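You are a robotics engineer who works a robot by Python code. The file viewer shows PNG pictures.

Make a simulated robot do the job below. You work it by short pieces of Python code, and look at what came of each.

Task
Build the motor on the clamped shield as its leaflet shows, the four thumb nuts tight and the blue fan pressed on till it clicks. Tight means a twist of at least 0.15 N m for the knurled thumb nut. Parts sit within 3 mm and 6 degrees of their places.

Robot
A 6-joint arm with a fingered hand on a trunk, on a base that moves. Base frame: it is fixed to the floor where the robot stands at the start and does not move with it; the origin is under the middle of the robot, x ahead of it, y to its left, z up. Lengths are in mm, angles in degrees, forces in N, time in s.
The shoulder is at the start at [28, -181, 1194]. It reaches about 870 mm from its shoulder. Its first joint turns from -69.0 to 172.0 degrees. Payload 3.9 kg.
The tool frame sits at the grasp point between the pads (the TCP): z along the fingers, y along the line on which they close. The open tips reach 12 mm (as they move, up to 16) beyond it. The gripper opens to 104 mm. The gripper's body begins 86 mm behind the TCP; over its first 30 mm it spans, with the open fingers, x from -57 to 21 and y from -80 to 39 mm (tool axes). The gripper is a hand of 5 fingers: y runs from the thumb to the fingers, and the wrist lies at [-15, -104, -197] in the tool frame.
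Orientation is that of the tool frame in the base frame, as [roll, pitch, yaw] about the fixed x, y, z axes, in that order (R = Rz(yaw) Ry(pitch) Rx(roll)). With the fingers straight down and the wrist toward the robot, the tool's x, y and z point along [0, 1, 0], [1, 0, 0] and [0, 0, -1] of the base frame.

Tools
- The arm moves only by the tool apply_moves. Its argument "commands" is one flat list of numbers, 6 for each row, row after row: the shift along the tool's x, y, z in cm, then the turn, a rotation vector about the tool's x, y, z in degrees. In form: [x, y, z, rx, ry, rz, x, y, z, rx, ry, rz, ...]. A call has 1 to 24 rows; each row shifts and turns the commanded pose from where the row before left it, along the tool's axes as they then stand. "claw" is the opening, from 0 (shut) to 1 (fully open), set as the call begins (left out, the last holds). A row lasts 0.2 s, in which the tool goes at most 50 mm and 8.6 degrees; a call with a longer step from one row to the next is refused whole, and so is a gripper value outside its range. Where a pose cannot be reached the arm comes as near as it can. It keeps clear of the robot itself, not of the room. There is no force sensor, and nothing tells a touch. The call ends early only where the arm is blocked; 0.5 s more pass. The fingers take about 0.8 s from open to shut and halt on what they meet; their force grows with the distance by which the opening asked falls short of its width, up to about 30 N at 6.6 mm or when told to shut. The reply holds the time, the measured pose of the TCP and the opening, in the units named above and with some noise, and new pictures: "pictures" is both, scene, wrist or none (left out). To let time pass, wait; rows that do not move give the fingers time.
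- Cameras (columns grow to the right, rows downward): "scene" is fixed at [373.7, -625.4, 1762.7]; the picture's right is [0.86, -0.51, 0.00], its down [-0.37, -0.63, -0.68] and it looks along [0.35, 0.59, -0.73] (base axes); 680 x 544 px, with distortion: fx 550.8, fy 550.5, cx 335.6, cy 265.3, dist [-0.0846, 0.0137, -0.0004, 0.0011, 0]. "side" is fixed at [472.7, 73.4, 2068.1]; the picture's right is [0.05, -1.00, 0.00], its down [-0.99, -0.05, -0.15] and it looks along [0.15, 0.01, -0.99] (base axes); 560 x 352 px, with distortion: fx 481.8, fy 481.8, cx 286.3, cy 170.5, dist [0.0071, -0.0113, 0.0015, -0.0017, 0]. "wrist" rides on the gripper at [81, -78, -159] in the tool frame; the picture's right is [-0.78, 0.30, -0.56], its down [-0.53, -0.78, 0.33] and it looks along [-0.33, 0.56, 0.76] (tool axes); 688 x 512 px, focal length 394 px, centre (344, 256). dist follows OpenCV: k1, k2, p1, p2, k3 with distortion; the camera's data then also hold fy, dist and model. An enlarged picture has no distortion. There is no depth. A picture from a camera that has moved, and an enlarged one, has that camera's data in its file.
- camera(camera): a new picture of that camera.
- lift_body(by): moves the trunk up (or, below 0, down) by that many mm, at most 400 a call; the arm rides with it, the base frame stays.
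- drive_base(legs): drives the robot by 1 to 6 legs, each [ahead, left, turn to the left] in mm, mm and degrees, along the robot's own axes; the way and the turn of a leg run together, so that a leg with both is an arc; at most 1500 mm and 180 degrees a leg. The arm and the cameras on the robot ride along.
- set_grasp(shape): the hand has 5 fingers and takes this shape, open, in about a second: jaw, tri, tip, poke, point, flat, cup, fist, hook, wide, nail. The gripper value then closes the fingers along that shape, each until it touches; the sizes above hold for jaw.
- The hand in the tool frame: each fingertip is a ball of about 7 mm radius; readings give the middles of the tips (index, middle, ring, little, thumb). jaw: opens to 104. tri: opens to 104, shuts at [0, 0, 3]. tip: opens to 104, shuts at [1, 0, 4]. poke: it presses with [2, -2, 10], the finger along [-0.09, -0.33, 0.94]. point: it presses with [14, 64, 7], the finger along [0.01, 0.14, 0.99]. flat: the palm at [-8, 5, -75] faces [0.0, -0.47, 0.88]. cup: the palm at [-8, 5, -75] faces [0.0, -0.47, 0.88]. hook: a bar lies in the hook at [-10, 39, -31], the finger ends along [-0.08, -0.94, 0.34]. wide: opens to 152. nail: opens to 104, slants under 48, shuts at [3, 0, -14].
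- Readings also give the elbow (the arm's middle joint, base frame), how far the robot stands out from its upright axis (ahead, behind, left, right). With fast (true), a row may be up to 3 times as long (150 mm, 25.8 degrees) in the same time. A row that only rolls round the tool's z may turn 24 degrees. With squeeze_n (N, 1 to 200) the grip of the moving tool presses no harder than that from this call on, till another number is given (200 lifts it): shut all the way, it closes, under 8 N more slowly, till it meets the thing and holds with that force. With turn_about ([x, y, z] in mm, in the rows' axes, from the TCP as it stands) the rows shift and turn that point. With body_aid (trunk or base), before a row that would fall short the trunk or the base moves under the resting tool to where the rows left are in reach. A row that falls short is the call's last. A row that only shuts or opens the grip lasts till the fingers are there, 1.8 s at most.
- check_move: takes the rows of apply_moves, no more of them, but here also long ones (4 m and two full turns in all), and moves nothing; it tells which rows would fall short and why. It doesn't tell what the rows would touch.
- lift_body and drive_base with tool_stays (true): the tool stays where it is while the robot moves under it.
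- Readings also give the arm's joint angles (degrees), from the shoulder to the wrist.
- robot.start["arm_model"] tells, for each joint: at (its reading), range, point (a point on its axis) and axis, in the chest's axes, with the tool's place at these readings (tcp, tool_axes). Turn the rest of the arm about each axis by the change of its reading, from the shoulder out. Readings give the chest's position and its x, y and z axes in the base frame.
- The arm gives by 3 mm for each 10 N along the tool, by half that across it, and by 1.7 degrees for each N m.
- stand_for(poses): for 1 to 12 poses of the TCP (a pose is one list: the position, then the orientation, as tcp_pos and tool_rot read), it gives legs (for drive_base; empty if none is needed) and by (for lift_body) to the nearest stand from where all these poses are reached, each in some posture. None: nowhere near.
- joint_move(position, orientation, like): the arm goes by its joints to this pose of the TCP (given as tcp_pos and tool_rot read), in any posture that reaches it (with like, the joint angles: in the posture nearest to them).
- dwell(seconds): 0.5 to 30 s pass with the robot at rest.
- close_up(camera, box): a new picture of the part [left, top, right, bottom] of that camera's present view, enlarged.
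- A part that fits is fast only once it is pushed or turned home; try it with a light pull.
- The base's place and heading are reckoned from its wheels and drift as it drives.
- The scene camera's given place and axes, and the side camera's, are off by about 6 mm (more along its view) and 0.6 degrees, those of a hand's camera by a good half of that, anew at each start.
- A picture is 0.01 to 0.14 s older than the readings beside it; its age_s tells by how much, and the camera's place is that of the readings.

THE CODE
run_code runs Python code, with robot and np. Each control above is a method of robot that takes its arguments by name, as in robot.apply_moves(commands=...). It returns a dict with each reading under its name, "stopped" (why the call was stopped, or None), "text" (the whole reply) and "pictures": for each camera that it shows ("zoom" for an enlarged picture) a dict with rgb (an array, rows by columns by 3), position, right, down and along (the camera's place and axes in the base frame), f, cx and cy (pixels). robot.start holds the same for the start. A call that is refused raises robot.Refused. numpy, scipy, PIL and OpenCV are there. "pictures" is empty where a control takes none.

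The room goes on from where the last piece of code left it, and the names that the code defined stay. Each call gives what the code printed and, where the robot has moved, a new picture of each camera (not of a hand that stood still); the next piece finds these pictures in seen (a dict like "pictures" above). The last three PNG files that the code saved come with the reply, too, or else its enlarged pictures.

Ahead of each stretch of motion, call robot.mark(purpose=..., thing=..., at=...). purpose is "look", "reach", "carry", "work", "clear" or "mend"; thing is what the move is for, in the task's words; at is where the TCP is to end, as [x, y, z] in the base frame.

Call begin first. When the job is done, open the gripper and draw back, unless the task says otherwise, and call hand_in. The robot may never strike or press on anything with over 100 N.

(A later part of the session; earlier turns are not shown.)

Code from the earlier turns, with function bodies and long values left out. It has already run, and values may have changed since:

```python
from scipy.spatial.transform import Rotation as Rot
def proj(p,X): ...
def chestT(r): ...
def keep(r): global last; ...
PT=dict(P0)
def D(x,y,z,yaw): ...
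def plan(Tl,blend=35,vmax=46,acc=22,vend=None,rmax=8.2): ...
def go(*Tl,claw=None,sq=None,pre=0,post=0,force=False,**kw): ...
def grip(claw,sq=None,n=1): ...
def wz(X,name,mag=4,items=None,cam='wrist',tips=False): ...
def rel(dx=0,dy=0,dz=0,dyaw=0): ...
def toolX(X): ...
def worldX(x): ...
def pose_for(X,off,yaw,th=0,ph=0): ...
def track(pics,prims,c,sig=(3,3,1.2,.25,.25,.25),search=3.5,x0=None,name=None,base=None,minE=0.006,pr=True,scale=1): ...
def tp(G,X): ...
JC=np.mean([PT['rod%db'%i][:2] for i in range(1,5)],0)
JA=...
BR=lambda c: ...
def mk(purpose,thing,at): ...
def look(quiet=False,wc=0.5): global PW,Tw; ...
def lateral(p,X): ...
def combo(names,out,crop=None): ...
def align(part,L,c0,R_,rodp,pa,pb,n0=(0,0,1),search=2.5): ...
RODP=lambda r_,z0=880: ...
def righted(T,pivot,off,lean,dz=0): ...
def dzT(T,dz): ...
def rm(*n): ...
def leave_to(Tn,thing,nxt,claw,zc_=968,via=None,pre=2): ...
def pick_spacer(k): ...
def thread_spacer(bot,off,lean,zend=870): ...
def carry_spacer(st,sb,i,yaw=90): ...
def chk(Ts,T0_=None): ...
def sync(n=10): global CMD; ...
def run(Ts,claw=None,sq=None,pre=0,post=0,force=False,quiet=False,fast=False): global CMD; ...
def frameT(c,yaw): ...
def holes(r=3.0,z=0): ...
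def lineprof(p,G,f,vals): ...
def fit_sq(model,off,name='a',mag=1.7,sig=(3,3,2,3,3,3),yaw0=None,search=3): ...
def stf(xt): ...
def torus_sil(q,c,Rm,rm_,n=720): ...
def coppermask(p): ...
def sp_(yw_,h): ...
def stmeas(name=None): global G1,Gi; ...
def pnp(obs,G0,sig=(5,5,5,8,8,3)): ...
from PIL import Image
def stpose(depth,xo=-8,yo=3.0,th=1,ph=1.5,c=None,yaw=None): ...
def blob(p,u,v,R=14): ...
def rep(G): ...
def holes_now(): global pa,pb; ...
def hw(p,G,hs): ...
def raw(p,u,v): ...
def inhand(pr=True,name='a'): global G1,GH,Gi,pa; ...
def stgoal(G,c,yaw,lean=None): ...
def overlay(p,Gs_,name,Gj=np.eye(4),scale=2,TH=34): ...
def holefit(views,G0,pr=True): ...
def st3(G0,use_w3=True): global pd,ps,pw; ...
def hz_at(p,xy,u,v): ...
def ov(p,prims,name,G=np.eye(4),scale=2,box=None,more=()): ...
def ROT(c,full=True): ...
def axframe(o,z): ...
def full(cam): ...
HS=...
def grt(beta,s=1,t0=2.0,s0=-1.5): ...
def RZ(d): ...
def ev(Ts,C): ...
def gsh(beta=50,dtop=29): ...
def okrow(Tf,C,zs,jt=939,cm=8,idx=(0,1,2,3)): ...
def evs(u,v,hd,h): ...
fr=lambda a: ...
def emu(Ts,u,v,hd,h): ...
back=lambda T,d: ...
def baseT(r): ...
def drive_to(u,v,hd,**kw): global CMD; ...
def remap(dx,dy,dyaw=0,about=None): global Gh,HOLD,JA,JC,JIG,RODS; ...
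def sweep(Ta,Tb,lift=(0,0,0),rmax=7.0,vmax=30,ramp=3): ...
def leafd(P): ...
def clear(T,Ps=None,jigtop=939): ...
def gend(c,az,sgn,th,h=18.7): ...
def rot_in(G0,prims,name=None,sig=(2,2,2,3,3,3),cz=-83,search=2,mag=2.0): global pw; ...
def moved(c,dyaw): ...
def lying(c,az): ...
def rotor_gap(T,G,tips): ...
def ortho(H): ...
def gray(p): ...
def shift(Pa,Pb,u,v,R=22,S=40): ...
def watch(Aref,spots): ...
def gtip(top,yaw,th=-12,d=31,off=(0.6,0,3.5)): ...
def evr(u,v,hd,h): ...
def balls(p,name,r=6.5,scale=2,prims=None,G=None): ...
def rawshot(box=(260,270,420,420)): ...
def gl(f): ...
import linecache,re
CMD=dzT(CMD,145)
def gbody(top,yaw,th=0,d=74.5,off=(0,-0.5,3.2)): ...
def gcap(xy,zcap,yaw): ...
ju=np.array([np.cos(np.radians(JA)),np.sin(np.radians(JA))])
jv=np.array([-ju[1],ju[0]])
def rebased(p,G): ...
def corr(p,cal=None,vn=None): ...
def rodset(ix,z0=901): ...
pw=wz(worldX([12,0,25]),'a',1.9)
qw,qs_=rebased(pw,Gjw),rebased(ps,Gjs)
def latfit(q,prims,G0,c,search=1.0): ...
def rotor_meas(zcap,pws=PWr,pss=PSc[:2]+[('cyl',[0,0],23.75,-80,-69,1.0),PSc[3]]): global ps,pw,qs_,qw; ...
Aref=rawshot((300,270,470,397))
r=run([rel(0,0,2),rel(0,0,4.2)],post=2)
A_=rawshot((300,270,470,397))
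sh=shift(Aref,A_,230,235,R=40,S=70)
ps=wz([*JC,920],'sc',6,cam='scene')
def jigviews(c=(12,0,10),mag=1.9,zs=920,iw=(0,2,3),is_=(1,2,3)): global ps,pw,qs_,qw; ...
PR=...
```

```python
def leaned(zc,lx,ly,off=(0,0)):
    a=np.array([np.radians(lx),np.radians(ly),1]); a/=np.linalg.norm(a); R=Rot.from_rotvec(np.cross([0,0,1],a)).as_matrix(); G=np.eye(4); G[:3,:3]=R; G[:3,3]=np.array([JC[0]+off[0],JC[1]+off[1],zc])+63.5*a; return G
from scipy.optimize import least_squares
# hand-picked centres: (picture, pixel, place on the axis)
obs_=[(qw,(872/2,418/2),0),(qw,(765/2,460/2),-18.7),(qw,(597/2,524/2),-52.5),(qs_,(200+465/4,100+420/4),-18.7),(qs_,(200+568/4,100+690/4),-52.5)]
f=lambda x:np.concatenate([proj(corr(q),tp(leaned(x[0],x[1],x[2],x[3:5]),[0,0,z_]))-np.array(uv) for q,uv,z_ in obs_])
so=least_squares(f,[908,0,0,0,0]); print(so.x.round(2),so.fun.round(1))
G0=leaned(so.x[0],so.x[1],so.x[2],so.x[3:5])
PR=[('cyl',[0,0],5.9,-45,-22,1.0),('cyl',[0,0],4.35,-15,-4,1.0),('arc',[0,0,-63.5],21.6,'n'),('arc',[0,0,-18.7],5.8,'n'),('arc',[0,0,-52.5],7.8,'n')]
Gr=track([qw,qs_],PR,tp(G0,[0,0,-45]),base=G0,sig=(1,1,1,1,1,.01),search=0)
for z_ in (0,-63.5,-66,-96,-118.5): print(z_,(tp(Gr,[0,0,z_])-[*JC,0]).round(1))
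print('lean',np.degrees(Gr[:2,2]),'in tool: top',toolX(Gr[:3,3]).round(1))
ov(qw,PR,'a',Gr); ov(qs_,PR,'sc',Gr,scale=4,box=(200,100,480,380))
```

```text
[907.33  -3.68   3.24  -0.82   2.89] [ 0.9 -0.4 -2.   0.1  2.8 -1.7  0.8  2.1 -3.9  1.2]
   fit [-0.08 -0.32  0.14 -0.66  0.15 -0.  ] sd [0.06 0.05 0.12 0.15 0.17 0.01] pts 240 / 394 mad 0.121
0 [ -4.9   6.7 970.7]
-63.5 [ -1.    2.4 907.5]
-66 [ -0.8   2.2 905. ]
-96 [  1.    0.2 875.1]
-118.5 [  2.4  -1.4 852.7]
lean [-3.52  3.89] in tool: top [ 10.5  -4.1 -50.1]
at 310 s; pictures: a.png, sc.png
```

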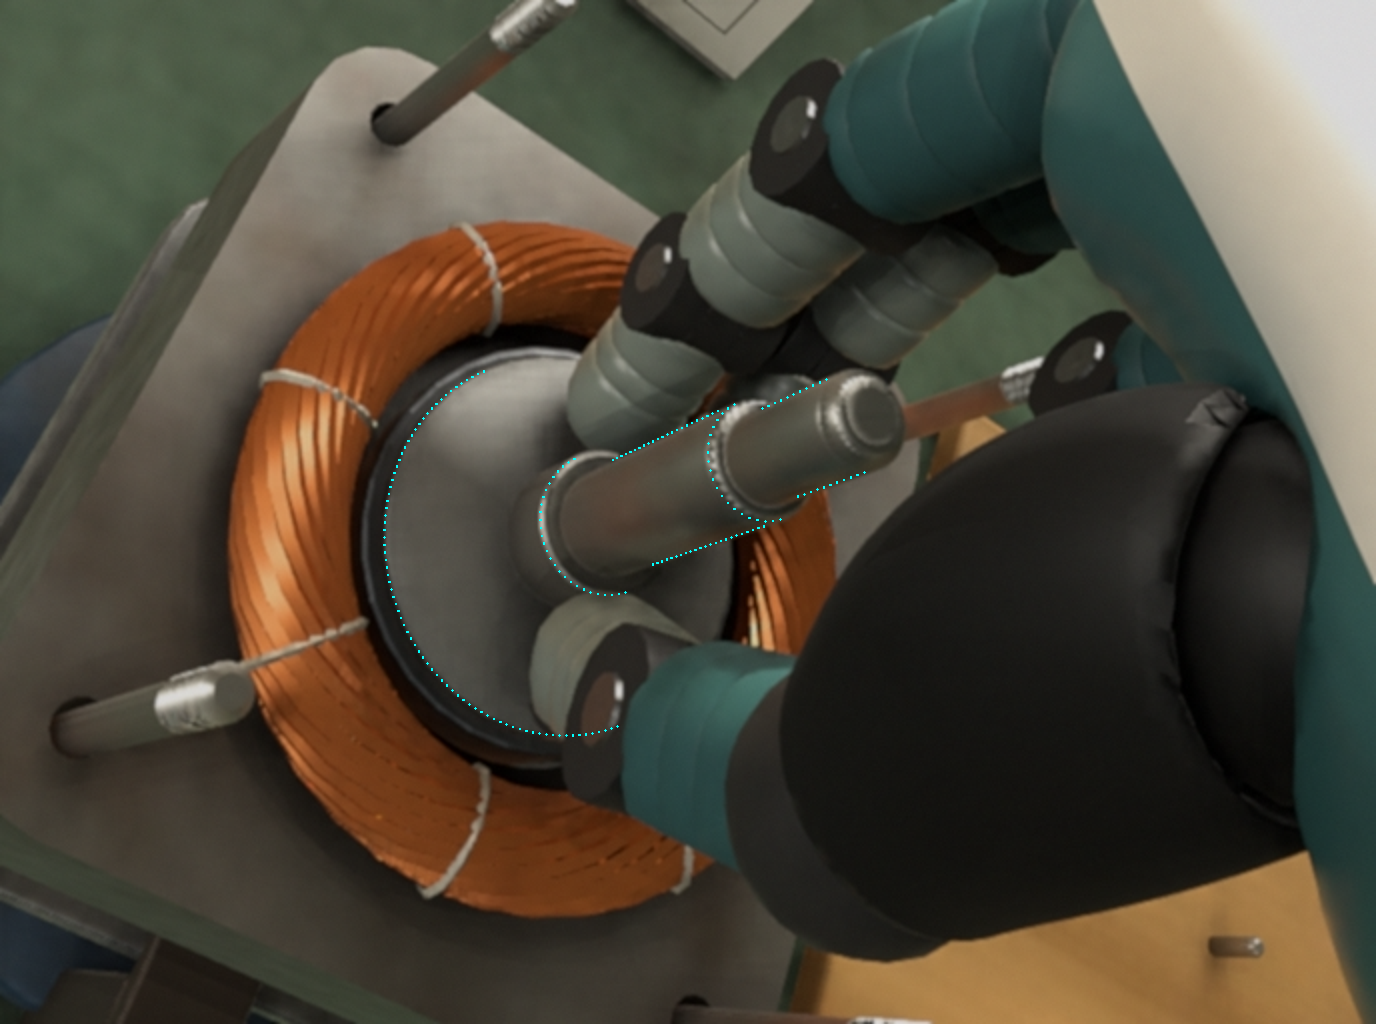

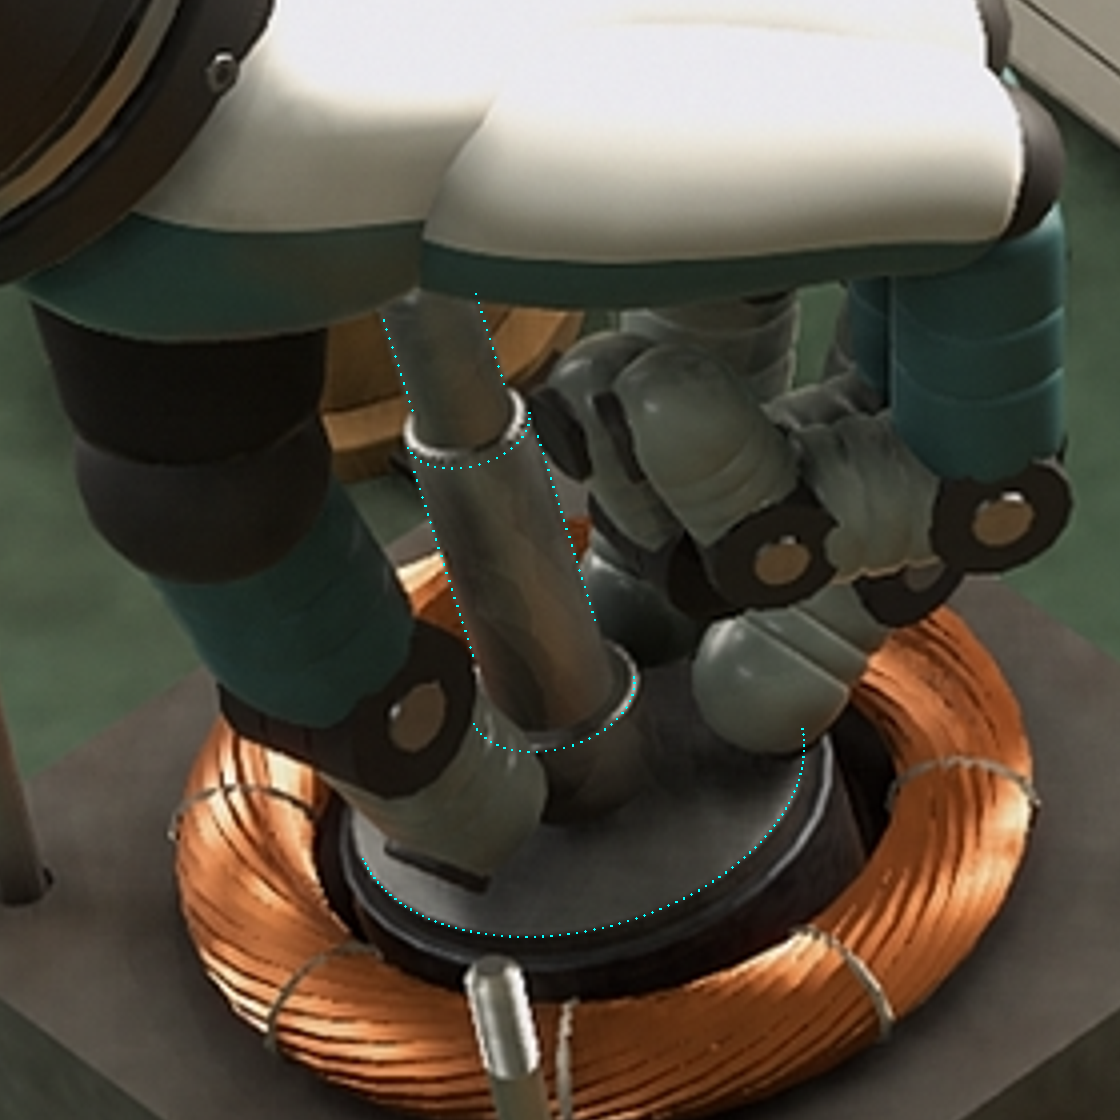

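```python
def axis_at(G,z): a=G[:3,2]; return G[:3,3]+a*(z-G[2,3])/a[2]
mk('work','rotor',[JC[0],JC[1],947])
Pz=axis_at(Gr,944.); Tc_=pose_for(Pz,[0,-0.3,3.5],JA+90,0,0)
r=go(dzT(CMD,8),Tc_,blend=5,vmax=14,acc=8,claw=0.2,sq=3)
r=grip(0,3)
def rotor_pose(G0,show=True,mag=2.6):
    jigviews(c=(935,),mag=mag,iw=(0,2,3))
    Gr=track([qw,qs_],PR,tp(G0,[0,0,-45]),base=G0,sig=(1.5,1.5,1.5,2,2,.01),search=0)
    print([(z_,(tp(Gr,[0,0,z_])-[*JC,0]).round(1).tolist()) for z_ in (0,-63.5,-96,-118.5)],'lean',np.degrees(Gr[:2,2]))
    if show: ov(qw,PR,'a',Gr); ov(qs_,PR,'sc',Gr,scale=4,box=(200,100,480,380))
    return Gr
Gr=rotor_pose(Gr,mag=2.0); print('shaft in tool',toolX(axis_at(Gr,944)))
```

```text
t 310.7 n 4 pos [605.5, 258.0, 948.4] rot [-179.9, 0.1, 106.6] w 21.8 dev [-1.1 -0.1  0.9] m 22 sv 63
t 312.3 n 1 pos [605.5, 257.9, 948.3] rot [-179.9, 0.1, 106.6] w 2.5 dev [-1.1 -0.2  0.8] m 22 sv 63
   tips [[9.0, 6.7, 4.1], [-8.3, 9.3, 5.3], [0.1, -10.2, 3.8]]
jig by wrist [ 0.4 -0.6  0. ]
   fit [-0.36 -0.05  0.47  0.3   0.89 -0.  ] sd [0.08 0.07 0.13 0.19 0.2  0.01] pts 155 / 394 mad 0.21
[(0, [-4.5, 6.4, 971.2]), (-63.5, [-1.6, 2.4, 907.9]), (-96, [-0.1, 0.4, 875.5]), (-118.5, [0.9, -1.0, 853.1])] lean [-2.63  3.59]
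shaft in tool [-0.35 -0.08  3.83]
at 312 s; pictures: scene, wrist, side, a.png, sc.png
```

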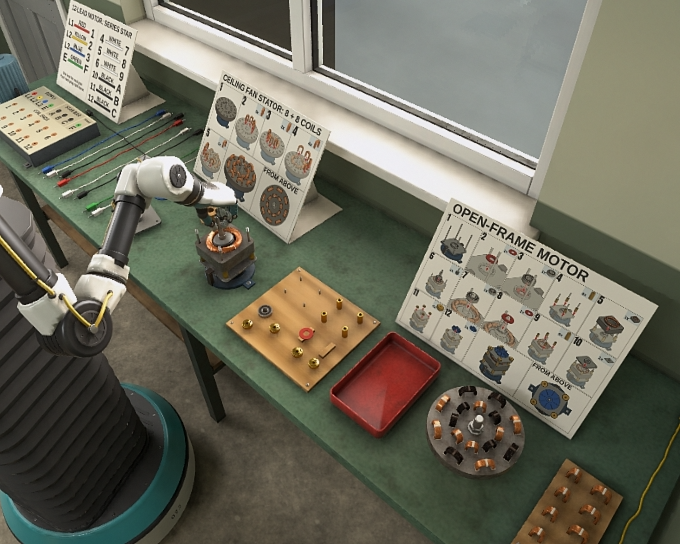

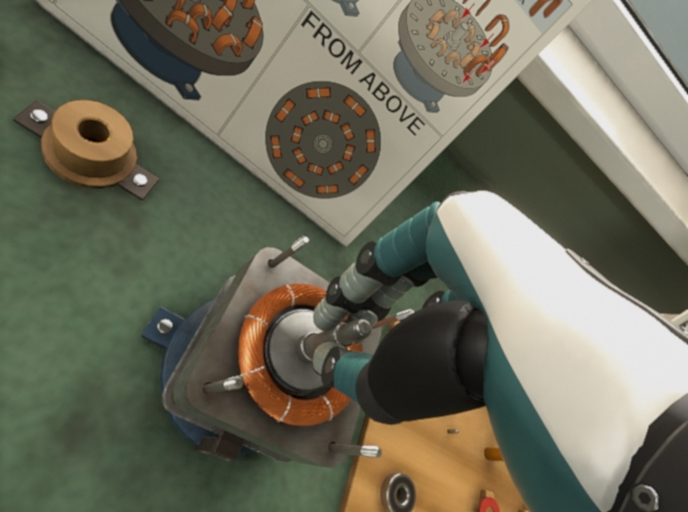

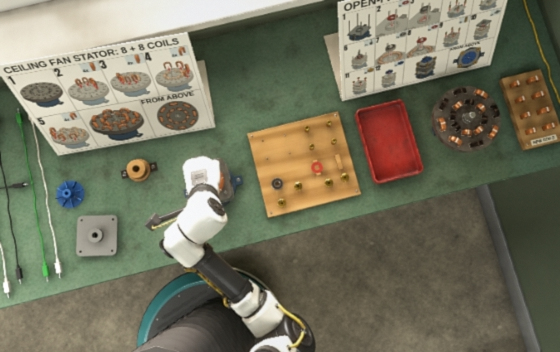

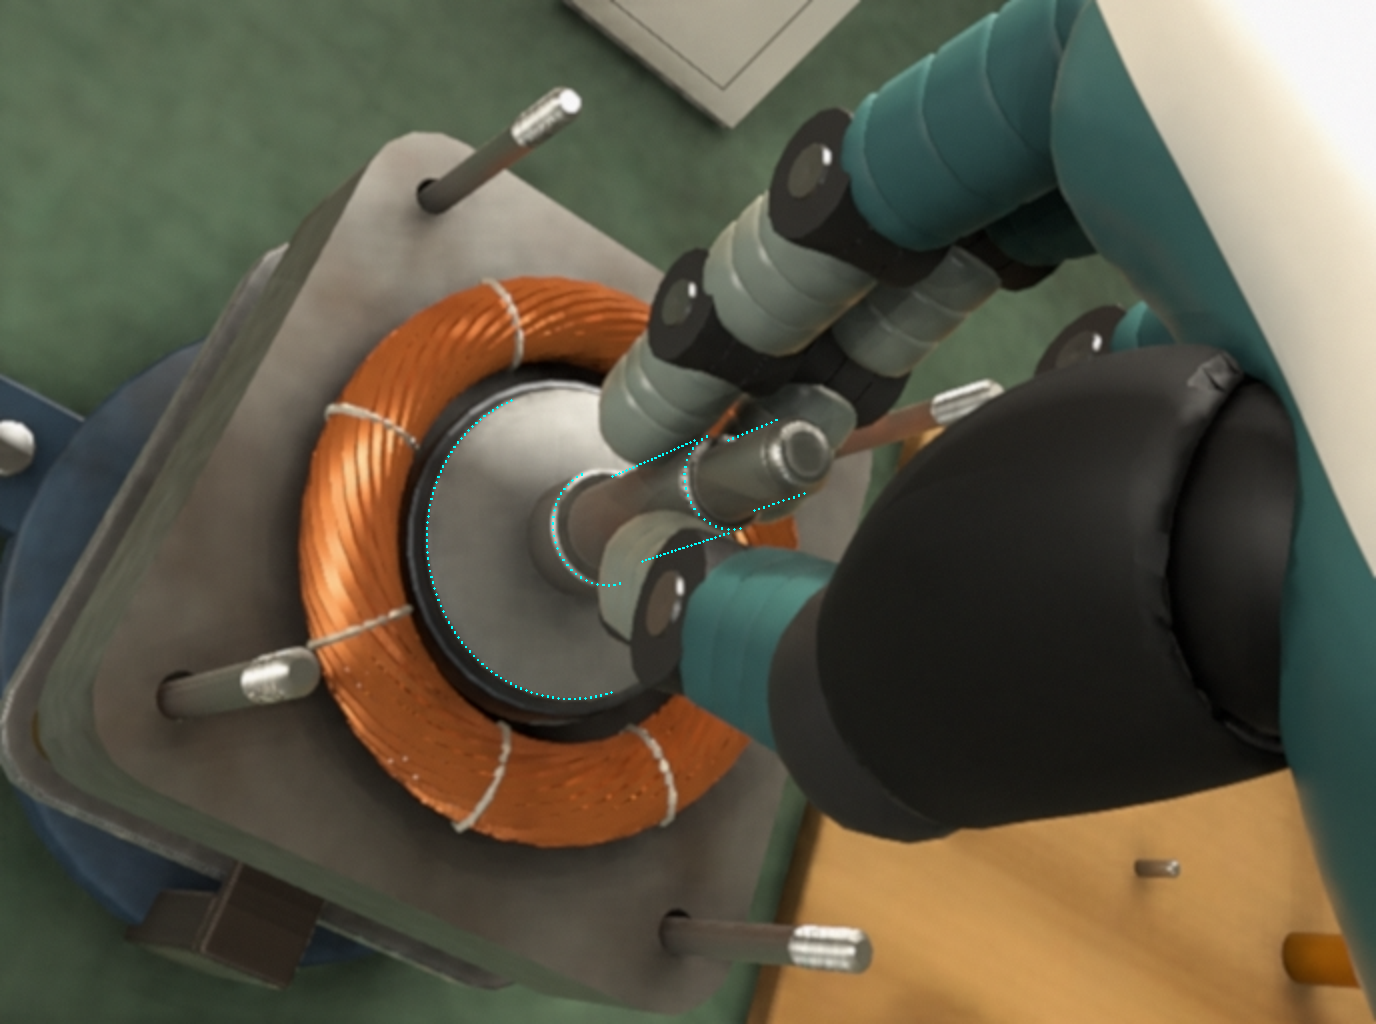

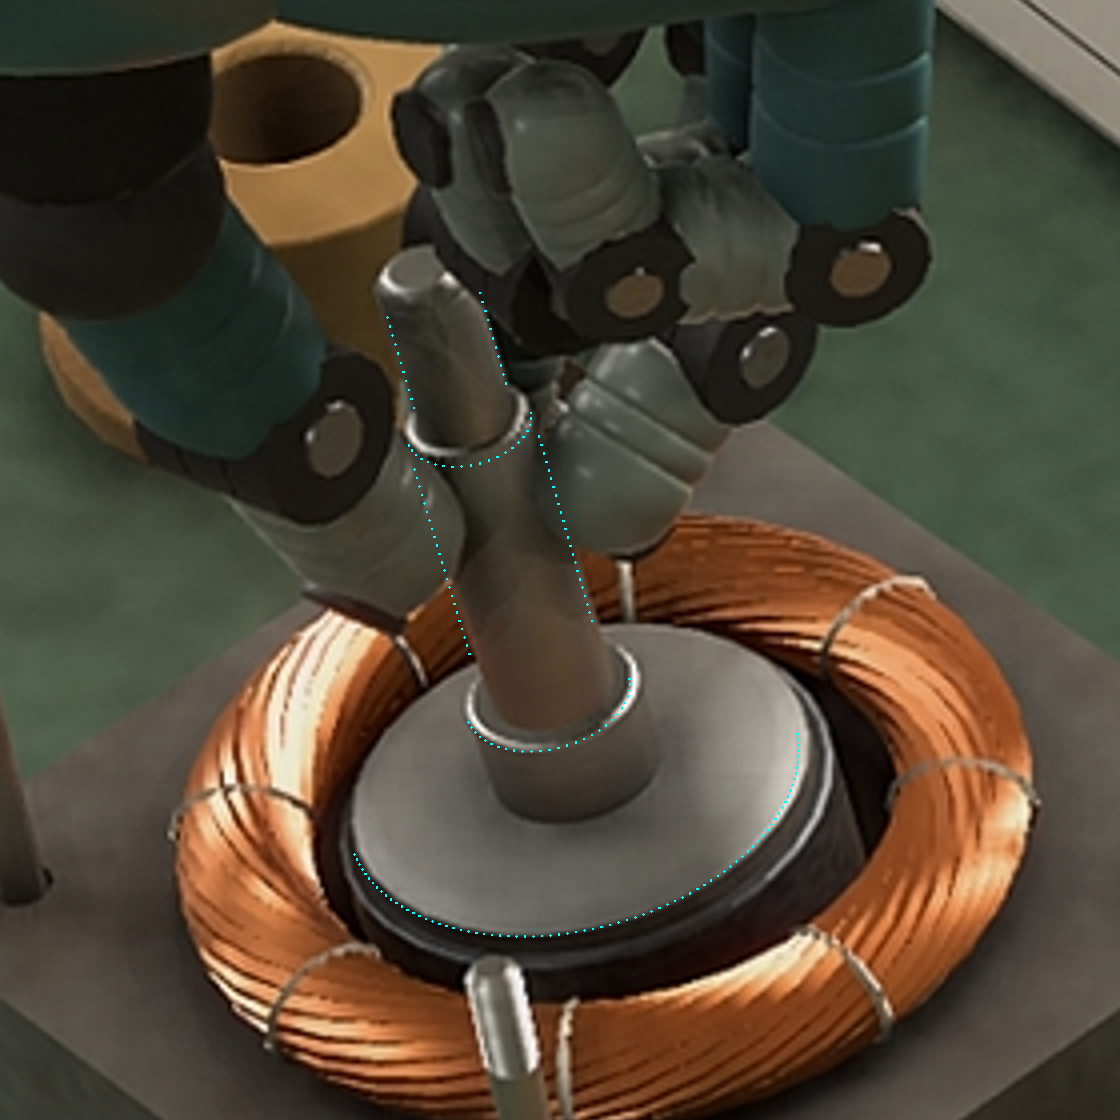

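```python
r=go(rel(5.4,-6.2,0),vmax=2.2,acc=1.5,post=1); print(r['fingertips'])
Gr=rotor_pose(leaned(907.7,0.4,-0.3,(1.3,-1.1)),mag=2.0); print('shaft in tool',toolX(axis_at(Gr,944)))
```

```text
t 313.8 n 6 pos [611.9, 252.4, 947.6] rot [-179.8, 0.1, 106.6] w 2.2 dev [-0.1  0.5  0.1] m 22 sv 62
[[9.0, 6.7, 4.1], [-9.5, 8.7, 5.5], [-25.2, -6.1, -61.6], [-37.1, -8.4, -65.4], [0.1, -10.2, 3.8]]
jig by wrist [ 0.4 -0.7 -0. ]
   fit [-0.04  0.64 -0.5   1.01  0.44 -0.  ] sd [0.13 0.14 0.32 0.32 0.31 0.01] pts 62 / 394 mad 0.266
[(0, [2.0, -1.6, 970.7]), (-63.5, [1.1, -0.1, 907.2]), (-96, [0.6, 0.6, 874.7]), (-118.5, [0.3, 1.1, 852.2])] lean [ 0.84 -1.31]
shaft in tool [ 0.03 -0.48  3.62]
at 314 s; pictures: scene, wrist, side, a.png, sc.png
```

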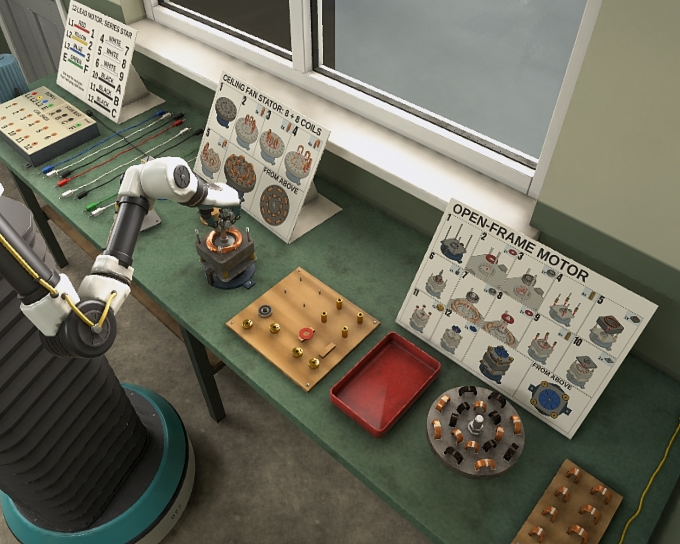

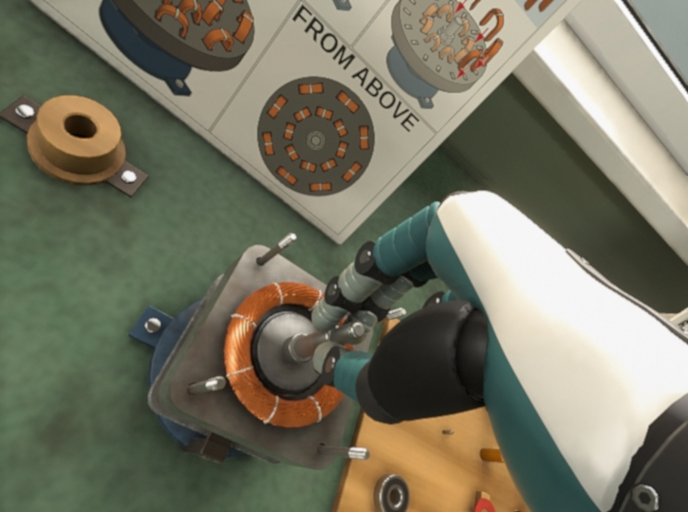

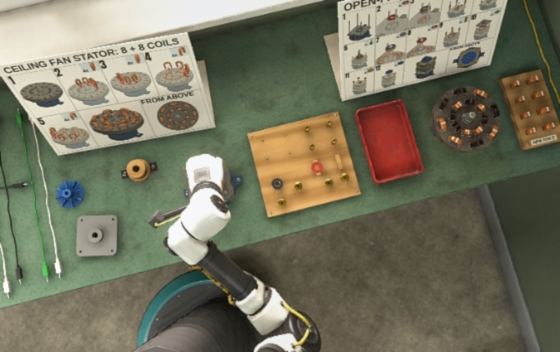

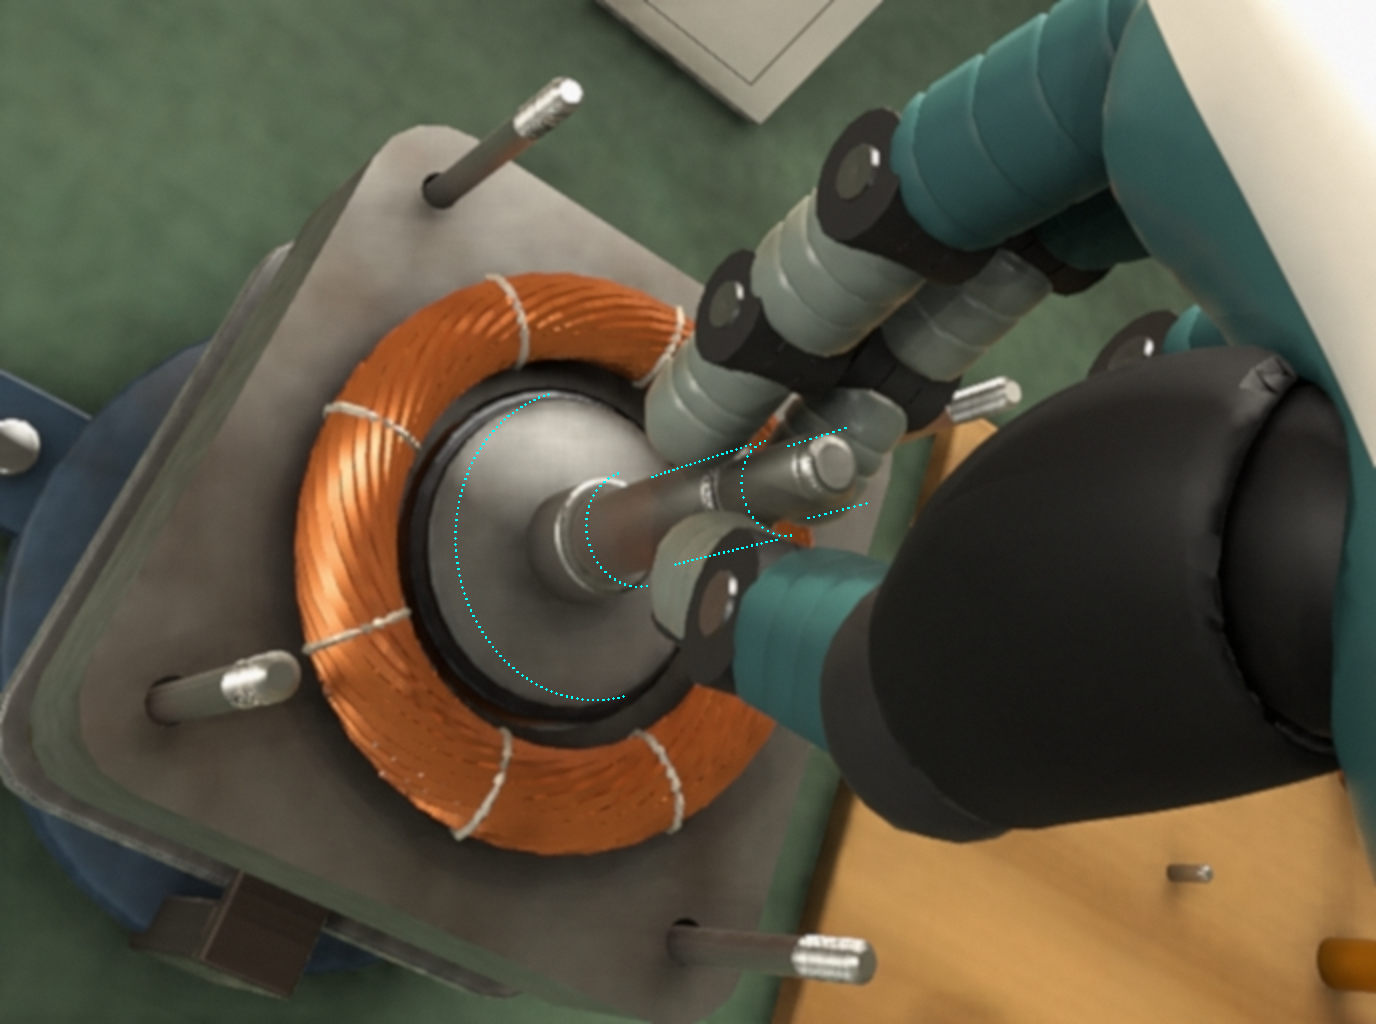

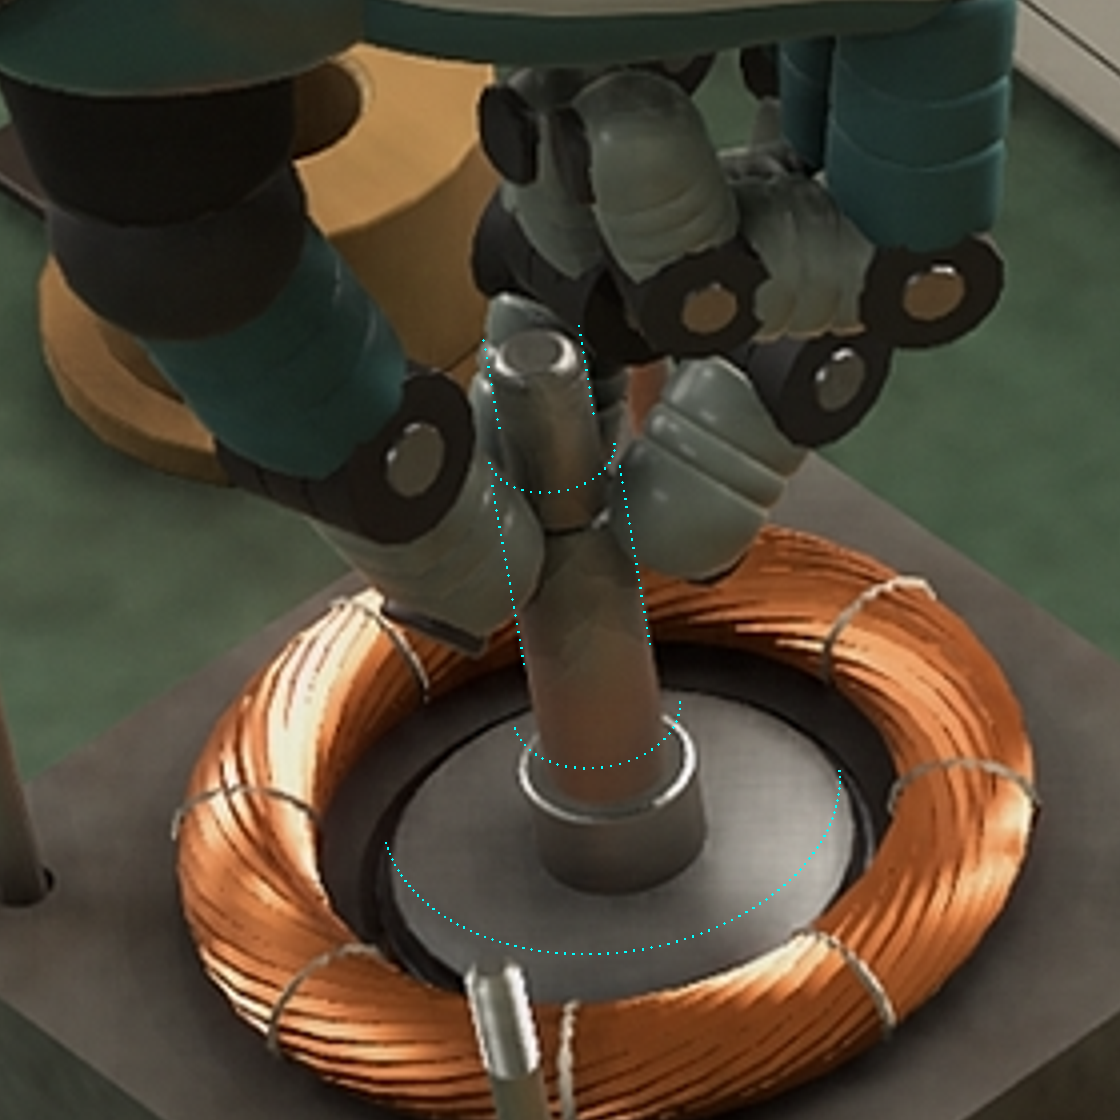

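```python
PR2=[('cyl',[0,0],5.9,-48,-32,1.0),('cyl',[0,0],4.35,-12,-4,1.0),('arc',[0,0,-63.5],21.6,'n'),('arc',[0,0,-63.5],21.6,'f'),('arc',[0,0,-52.5],7.8,'n'),('arc',[0,0,-63.5],7.9,'n')]
for zc0 in (898,899.5,901):
    G0=leaned(zc0,0.8,-0.8,(0.6,-0.6))
    Gr=track([qw,qs_],PR2,tp(G0,[0,0,-45]),base=G0,sig=(1.5,1.5,1.5,2,2,.01),search=0)
    print([(z_,(tp(Gr,[0,0,z_])-[*JC,0]).round(1).tolist()) for z_ in (0,-63.5,-118.5)],'lean',np.degrees(Gr[:2,2]))
ov(qw,PR2,'a',Gr); ov(qs_,PR2,'sc',Gr,scale=4,box=(200,100,480,380))
ks=[k for k in linecache.cache if k.startswith('code') and any('BR(' in l for l in linecache.cache[k][2])]
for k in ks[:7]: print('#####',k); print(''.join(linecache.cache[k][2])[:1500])
```

```text
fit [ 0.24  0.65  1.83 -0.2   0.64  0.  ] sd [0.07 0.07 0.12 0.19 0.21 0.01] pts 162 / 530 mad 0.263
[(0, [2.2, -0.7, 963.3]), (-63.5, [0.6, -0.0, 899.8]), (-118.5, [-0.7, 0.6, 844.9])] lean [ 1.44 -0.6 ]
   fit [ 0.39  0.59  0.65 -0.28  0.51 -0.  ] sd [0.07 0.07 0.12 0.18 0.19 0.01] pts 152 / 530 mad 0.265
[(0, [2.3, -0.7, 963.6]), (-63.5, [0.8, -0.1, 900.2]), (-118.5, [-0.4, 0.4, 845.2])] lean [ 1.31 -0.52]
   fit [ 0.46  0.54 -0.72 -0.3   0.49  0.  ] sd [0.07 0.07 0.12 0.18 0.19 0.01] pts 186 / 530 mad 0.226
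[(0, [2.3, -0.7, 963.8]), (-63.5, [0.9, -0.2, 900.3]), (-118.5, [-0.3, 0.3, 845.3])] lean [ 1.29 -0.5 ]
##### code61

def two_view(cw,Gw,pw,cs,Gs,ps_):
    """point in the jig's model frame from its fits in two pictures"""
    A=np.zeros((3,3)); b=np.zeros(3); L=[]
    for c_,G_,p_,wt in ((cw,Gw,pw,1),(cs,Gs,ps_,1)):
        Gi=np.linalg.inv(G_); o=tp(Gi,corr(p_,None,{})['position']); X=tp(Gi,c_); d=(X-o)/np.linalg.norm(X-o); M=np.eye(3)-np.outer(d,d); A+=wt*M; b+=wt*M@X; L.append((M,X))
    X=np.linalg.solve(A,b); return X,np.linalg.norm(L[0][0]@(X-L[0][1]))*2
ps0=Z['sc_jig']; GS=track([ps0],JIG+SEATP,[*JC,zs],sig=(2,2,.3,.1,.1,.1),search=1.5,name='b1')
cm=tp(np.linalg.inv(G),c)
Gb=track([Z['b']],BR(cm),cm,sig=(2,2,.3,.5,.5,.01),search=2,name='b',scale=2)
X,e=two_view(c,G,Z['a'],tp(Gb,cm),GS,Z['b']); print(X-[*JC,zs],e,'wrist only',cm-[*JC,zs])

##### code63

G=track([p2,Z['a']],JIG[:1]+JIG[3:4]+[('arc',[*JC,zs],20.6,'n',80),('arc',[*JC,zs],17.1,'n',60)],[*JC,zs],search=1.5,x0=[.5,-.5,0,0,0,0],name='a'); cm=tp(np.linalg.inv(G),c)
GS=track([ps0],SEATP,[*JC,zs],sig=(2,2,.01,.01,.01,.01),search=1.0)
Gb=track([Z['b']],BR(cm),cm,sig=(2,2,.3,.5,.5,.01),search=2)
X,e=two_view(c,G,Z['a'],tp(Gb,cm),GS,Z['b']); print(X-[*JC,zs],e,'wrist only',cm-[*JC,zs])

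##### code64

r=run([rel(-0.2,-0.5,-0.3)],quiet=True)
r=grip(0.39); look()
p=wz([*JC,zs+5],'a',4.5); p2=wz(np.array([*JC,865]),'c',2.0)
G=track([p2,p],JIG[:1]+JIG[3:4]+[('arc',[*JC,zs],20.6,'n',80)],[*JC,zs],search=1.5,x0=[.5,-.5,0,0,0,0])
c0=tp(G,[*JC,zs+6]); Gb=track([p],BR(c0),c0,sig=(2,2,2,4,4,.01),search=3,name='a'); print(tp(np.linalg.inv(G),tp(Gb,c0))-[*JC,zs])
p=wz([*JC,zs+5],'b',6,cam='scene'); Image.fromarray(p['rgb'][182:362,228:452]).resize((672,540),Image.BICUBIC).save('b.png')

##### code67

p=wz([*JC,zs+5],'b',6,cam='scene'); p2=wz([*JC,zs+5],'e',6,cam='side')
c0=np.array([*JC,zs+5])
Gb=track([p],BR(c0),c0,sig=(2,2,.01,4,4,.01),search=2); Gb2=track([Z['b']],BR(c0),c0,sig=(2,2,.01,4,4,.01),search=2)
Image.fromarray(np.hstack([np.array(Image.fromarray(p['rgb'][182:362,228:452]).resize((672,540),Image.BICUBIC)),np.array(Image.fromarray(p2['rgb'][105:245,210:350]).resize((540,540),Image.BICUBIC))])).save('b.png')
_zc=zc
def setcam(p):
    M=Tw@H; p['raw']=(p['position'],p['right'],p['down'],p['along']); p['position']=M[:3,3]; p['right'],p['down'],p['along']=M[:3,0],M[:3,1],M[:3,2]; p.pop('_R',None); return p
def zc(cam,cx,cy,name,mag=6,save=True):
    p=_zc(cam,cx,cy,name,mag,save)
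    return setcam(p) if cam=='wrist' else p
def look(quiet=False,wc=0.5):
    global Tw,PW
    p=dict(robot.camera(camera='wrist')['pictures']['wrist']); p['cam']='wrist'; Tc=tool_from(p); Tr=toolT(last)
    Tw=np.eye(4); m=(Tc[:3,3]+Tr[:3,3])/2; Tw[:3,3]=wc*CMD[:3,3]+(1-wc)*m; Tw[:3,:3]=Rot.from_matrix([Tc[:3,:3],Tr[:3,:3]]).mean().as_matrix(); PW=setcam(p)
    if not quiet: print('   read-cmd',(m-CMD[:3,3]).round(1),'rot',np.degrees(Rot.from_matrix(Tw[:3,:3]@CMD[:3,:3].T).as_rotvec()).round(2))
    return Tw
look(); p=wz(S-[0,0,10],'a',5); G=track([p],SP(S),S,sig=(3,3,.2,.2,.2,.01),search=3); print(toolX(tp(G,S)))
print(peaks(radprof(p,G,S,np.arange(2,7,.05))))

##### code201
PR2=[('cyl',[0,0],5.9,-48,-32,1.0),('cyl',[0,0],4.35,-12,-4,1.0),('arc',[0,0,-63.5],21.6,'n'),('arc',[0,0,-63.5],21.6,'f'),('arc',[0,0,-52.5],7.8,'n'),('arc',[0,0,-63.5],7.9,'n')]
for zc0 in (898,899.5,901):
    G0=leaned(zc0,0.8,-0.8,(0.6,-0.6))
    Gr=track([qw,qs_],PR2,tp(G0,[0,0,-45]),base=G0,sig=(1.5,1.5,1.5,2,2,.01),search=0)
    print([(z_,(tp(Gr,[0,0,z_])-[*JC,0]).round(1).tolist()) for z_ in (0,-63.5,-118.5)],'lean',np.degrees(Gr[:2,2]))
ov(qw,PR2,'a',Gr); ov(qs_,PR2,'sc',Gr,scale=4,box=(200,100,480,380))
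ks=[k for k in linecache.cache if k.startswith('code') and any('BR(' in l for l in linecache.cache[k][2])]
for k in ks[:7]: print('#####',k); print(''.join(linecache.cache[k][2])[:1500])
at 314 s; pictures: a.png, sc.png
```

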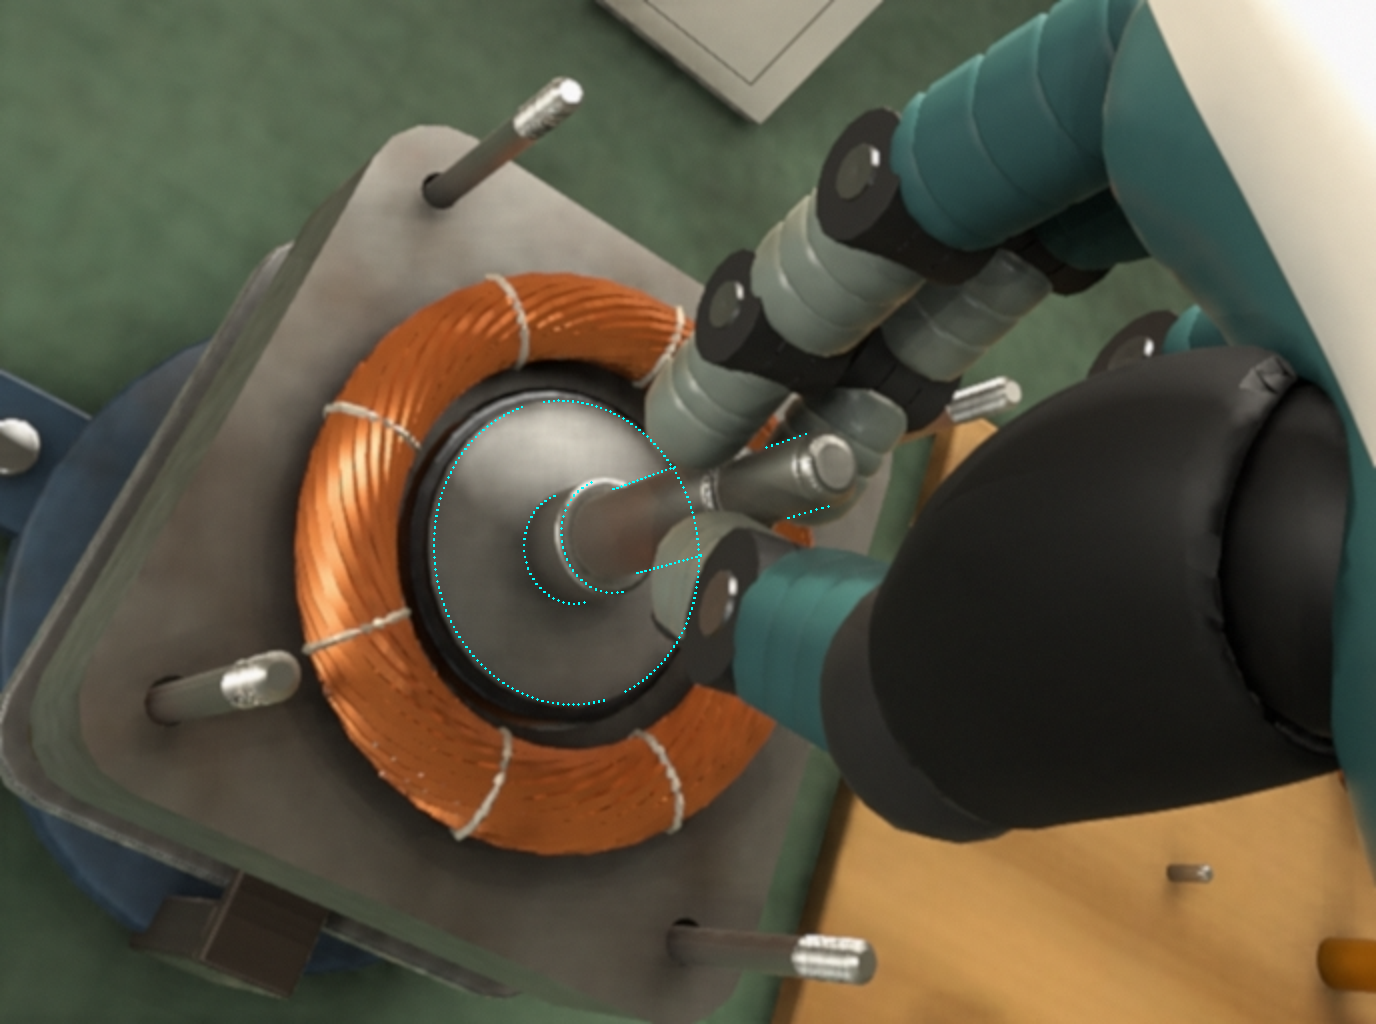

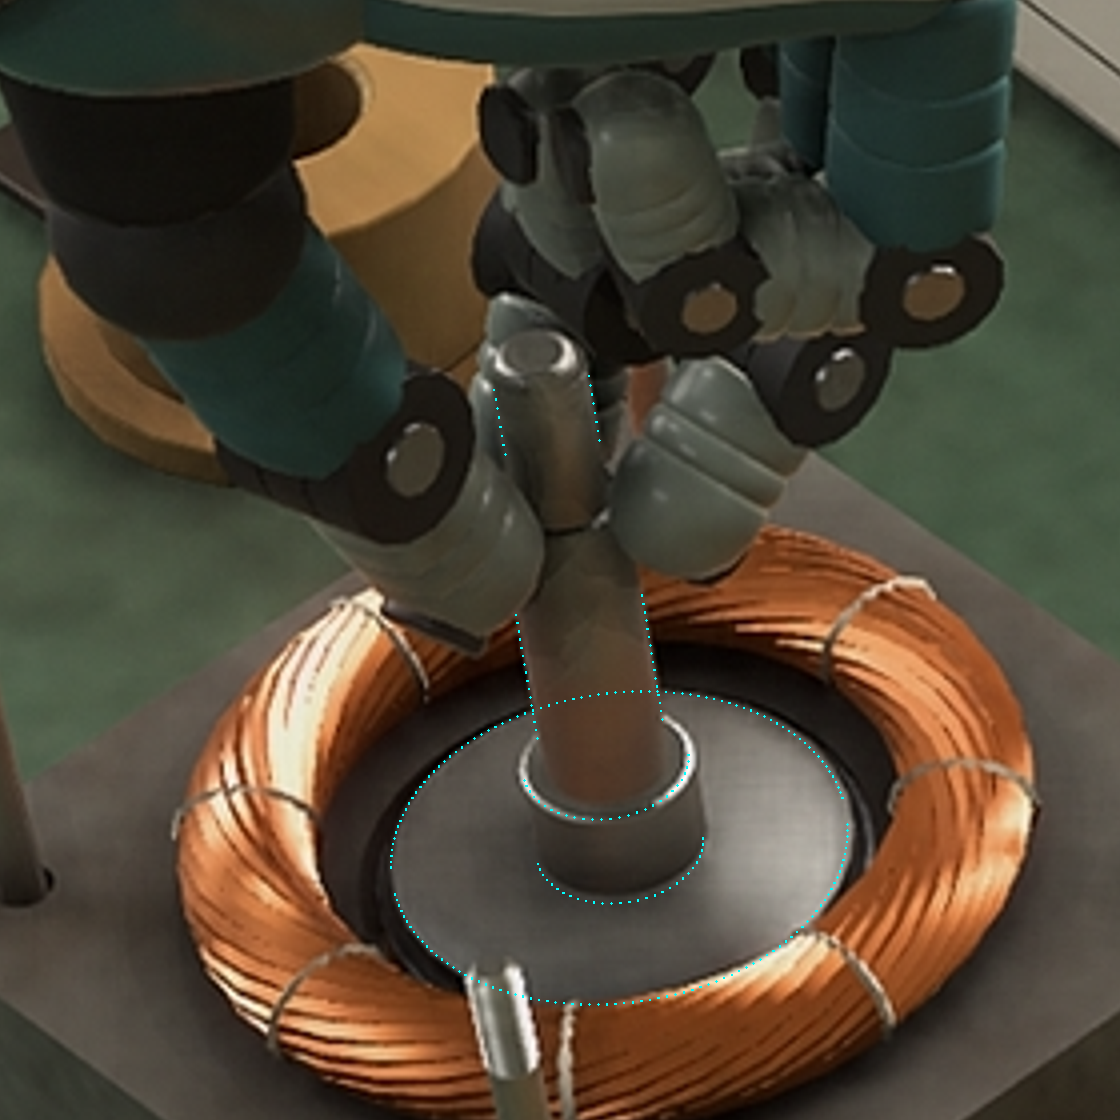

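```python
print(HS)
B=PT['brA']; print(B)
ps=wz(B,'sc',6,cam='scene'); pd=wz(B,'sd',6,cam='side')
Gb=track([ps,pd],BR(B),B,sig=(2,2,.2,.2,.2,.01),search=3); print(tp(Gb,B)-B)
Tn=pose_for([B[0],B[1],850],[0,0,0],75,0,2)
T0_=rel(-1.5,0.6,0)
up=dzT(T0_,986-T0_[2,3]); mid=Tn.copy(); mid[2,3]=975; mid[:2,3]+=(up[:2,3]-Tn[:2,3])*0.15
Ts=plan([T0_,up,mid,dzT(Tn,25),Tn],blend=[14,50,15],vend=10); Q,m,sv,c=ev(Ts,chestT(last)); print(len(Ts),m.min().round(),sv.min().round()); print(c.round().T)
print([(round(np.linalg.norm(T_[:2,3]-JC)),round(T_[2,3])) for T_ in Ts]); rm('sc','sd')
```

```text
[[ -38.   15.  -42.   24.]
 [ -18.   10. -100.   35.]
 [ -18.  -40. -110.   42.]
 [ -15.  -70. -125.   45.]
 [ -15. -104. -165.   50.]
 [ -15. -127. -190.   50.]
 [  81.  -78. -159.   25.]
 [  50.  -92. -165.   25.]
 [   8.   45.  -35.   12.]
 [  -9.   48.  -35.   12.]
 [   0.  -45.  -25.   13.]]
[621.4   85.63 820.68]
   fit [-0.14 -0.07  0.21  0.03 -0.01 -0.  ] sd [0.07 0.09 0.14 0.19 0.2  0.01] pts 300 / 354 mad 0.094
[-0.14 -0.07  0.21]
10 -99.0 0.0
[[173. 196. 192. 189. 179. 143. 108.  83.  66.  59.]
 [ 35.  58.  55.  59.  68.  72.  78.  68.  52.  45.]
 [183. 196. 202. 208. 279. 309. 295. 284. 276. 273.]
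 [354. 382. 417. 436. 449. 445. 434. 426. 420. 417.]
 [214. 243. 271. 303. 326. 327. 309. 296. 287. 283.]]
[(1, 962), (17, 985), (53, 982), (89, 979), (126, 969), (153, 934), (162, 899), (167, 873), (168, 857), (168, 850)]
at 314 s; pictures: 946_zoom.png, 947_zoom.png
```

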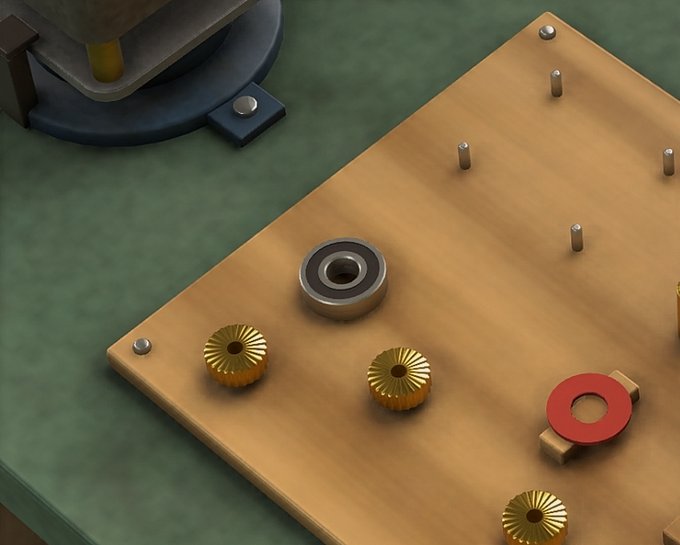

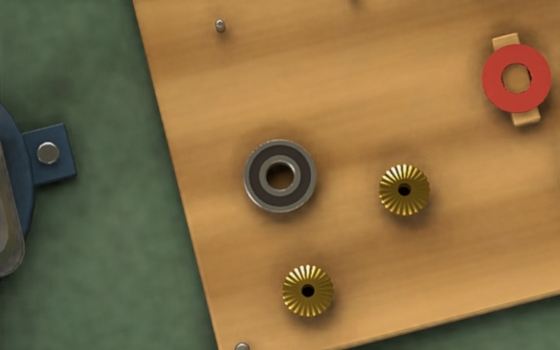

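```python
print(m.round(),sv.round()); print(Q.round())
C_=chestT(last)
print('shoulder',tp(C_,[0,0,0]))
def jxy(du,dv): return JC+du*ju+dv*jv
for yaw in (60,75,90,105):
  print('yaw',yaw)
  for z_ in (990,970,950,930):
    row=[]
    for du,dv in ((0,0),(0,-40),(0,-80),(-15,-120),(-35,-165),(40,-80),(40,-120)):
        Q_,m_,sv_,c_=ev([D(*jxy(du,dv),z_,yaw)],C_); row.append('%4d/%3d'%(m_[0],sv_[0]))
    print('  ',z_,*row)
```

```text
[ 20.  17.  16.  16. -99.  22.  30.  35.  38.  39.] [57. 46. 35. 13. 15.  0. 40. 57. 67. 72.]
[[ -8.  29.   0. 124.  11. -81.  33.]
 [-10.  36.   0. 127.  13. -83.  41.]
 [-17.  46.   0. 128.  13. -79.  56.]
 [-29.  62.   0. 128.  14. -72.  79.]
 [-40.  76.   0. 126.  14. -67. 100.]
 [-44.  74.   0. 120.   9. -63. 105.]
 [-33.  54.   0. 114.   4. -64.  86.]
 [-30.  48.   0. 109.   2. -61.  80.]
 [-28.  44.   0. 106.  -0. -59.  77.]
 [-27.  42.   0. 105.  -1. -59.  76.]]
shoulder [  66.5  295.8 1341.3]
yaw 60
   990   11/ 80   10/ 68   12/ 55   17/ 31  -99/  8   14/ 68   17/ 56
   970   14/ 83   14/ 73   15/ 61   20/ 40  -99/ 10   17/ 73   20/ 62
   950   18/ 87   17/ 78   18/ 67   22/ 49  -99/  6   21/ 78   24/ 69
   930   21/ 91   21/ 83   22/ 73   25/ 57   25/ 27   24/ 84   27/ 75
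yaw 75
   990   16/ 69   17/ 57   20/ 42  -99/ 15  -99/ 10   22/ 57   28/ 43
   970   19/ 74   20/ 63   22/ 49   19/ 15  -99/  9   25/ 63   31/ 51
   950   23/ 79   24/ 68   25/ 56   23/ 32  -99/ 21   29/ 70   34/ 59
   930   27/ 83   28/ 75   28/ 64   26/ 45  -99/ 16   32/ 76   36/ 67
yaw 90
   990   19/ 59   17/ 45   17/ 21  -99/ 14  -99/  4   25/ 46   27/ 23
   970   21/ 64   20/ 52   20/ 34  -99/  9  -99/  0   28/ 53   29/ 37
   950   24/ 70   23/ 59   23/ 45  -99/ 12  -99/  3   31/ 61   32/ 48
   930   26/ 75   25/ 66   26/ 54   25/ 24  -99/  9   33/ 69   35/ 58
yaw 105
   990   16/ 49   16/ 31  -99/ 17  -99/ 19  -99/  5  -99/ 31  -99/ 11
   970   19/ 55   19/ 41  -99/  5  -99/ 12  -99/ 12  -99/ 39  -99/ 10
   950   21/ 62   21/ 50   23/ 28  -99/  6  -99/  0   30/ 53   32/ 35
   930   24/ 68   24/ 58   26/ 43  -99/  8  -99/  5   33/ 62   35/ 49
at 314 s; pictures: none, as the robot has not moved
```

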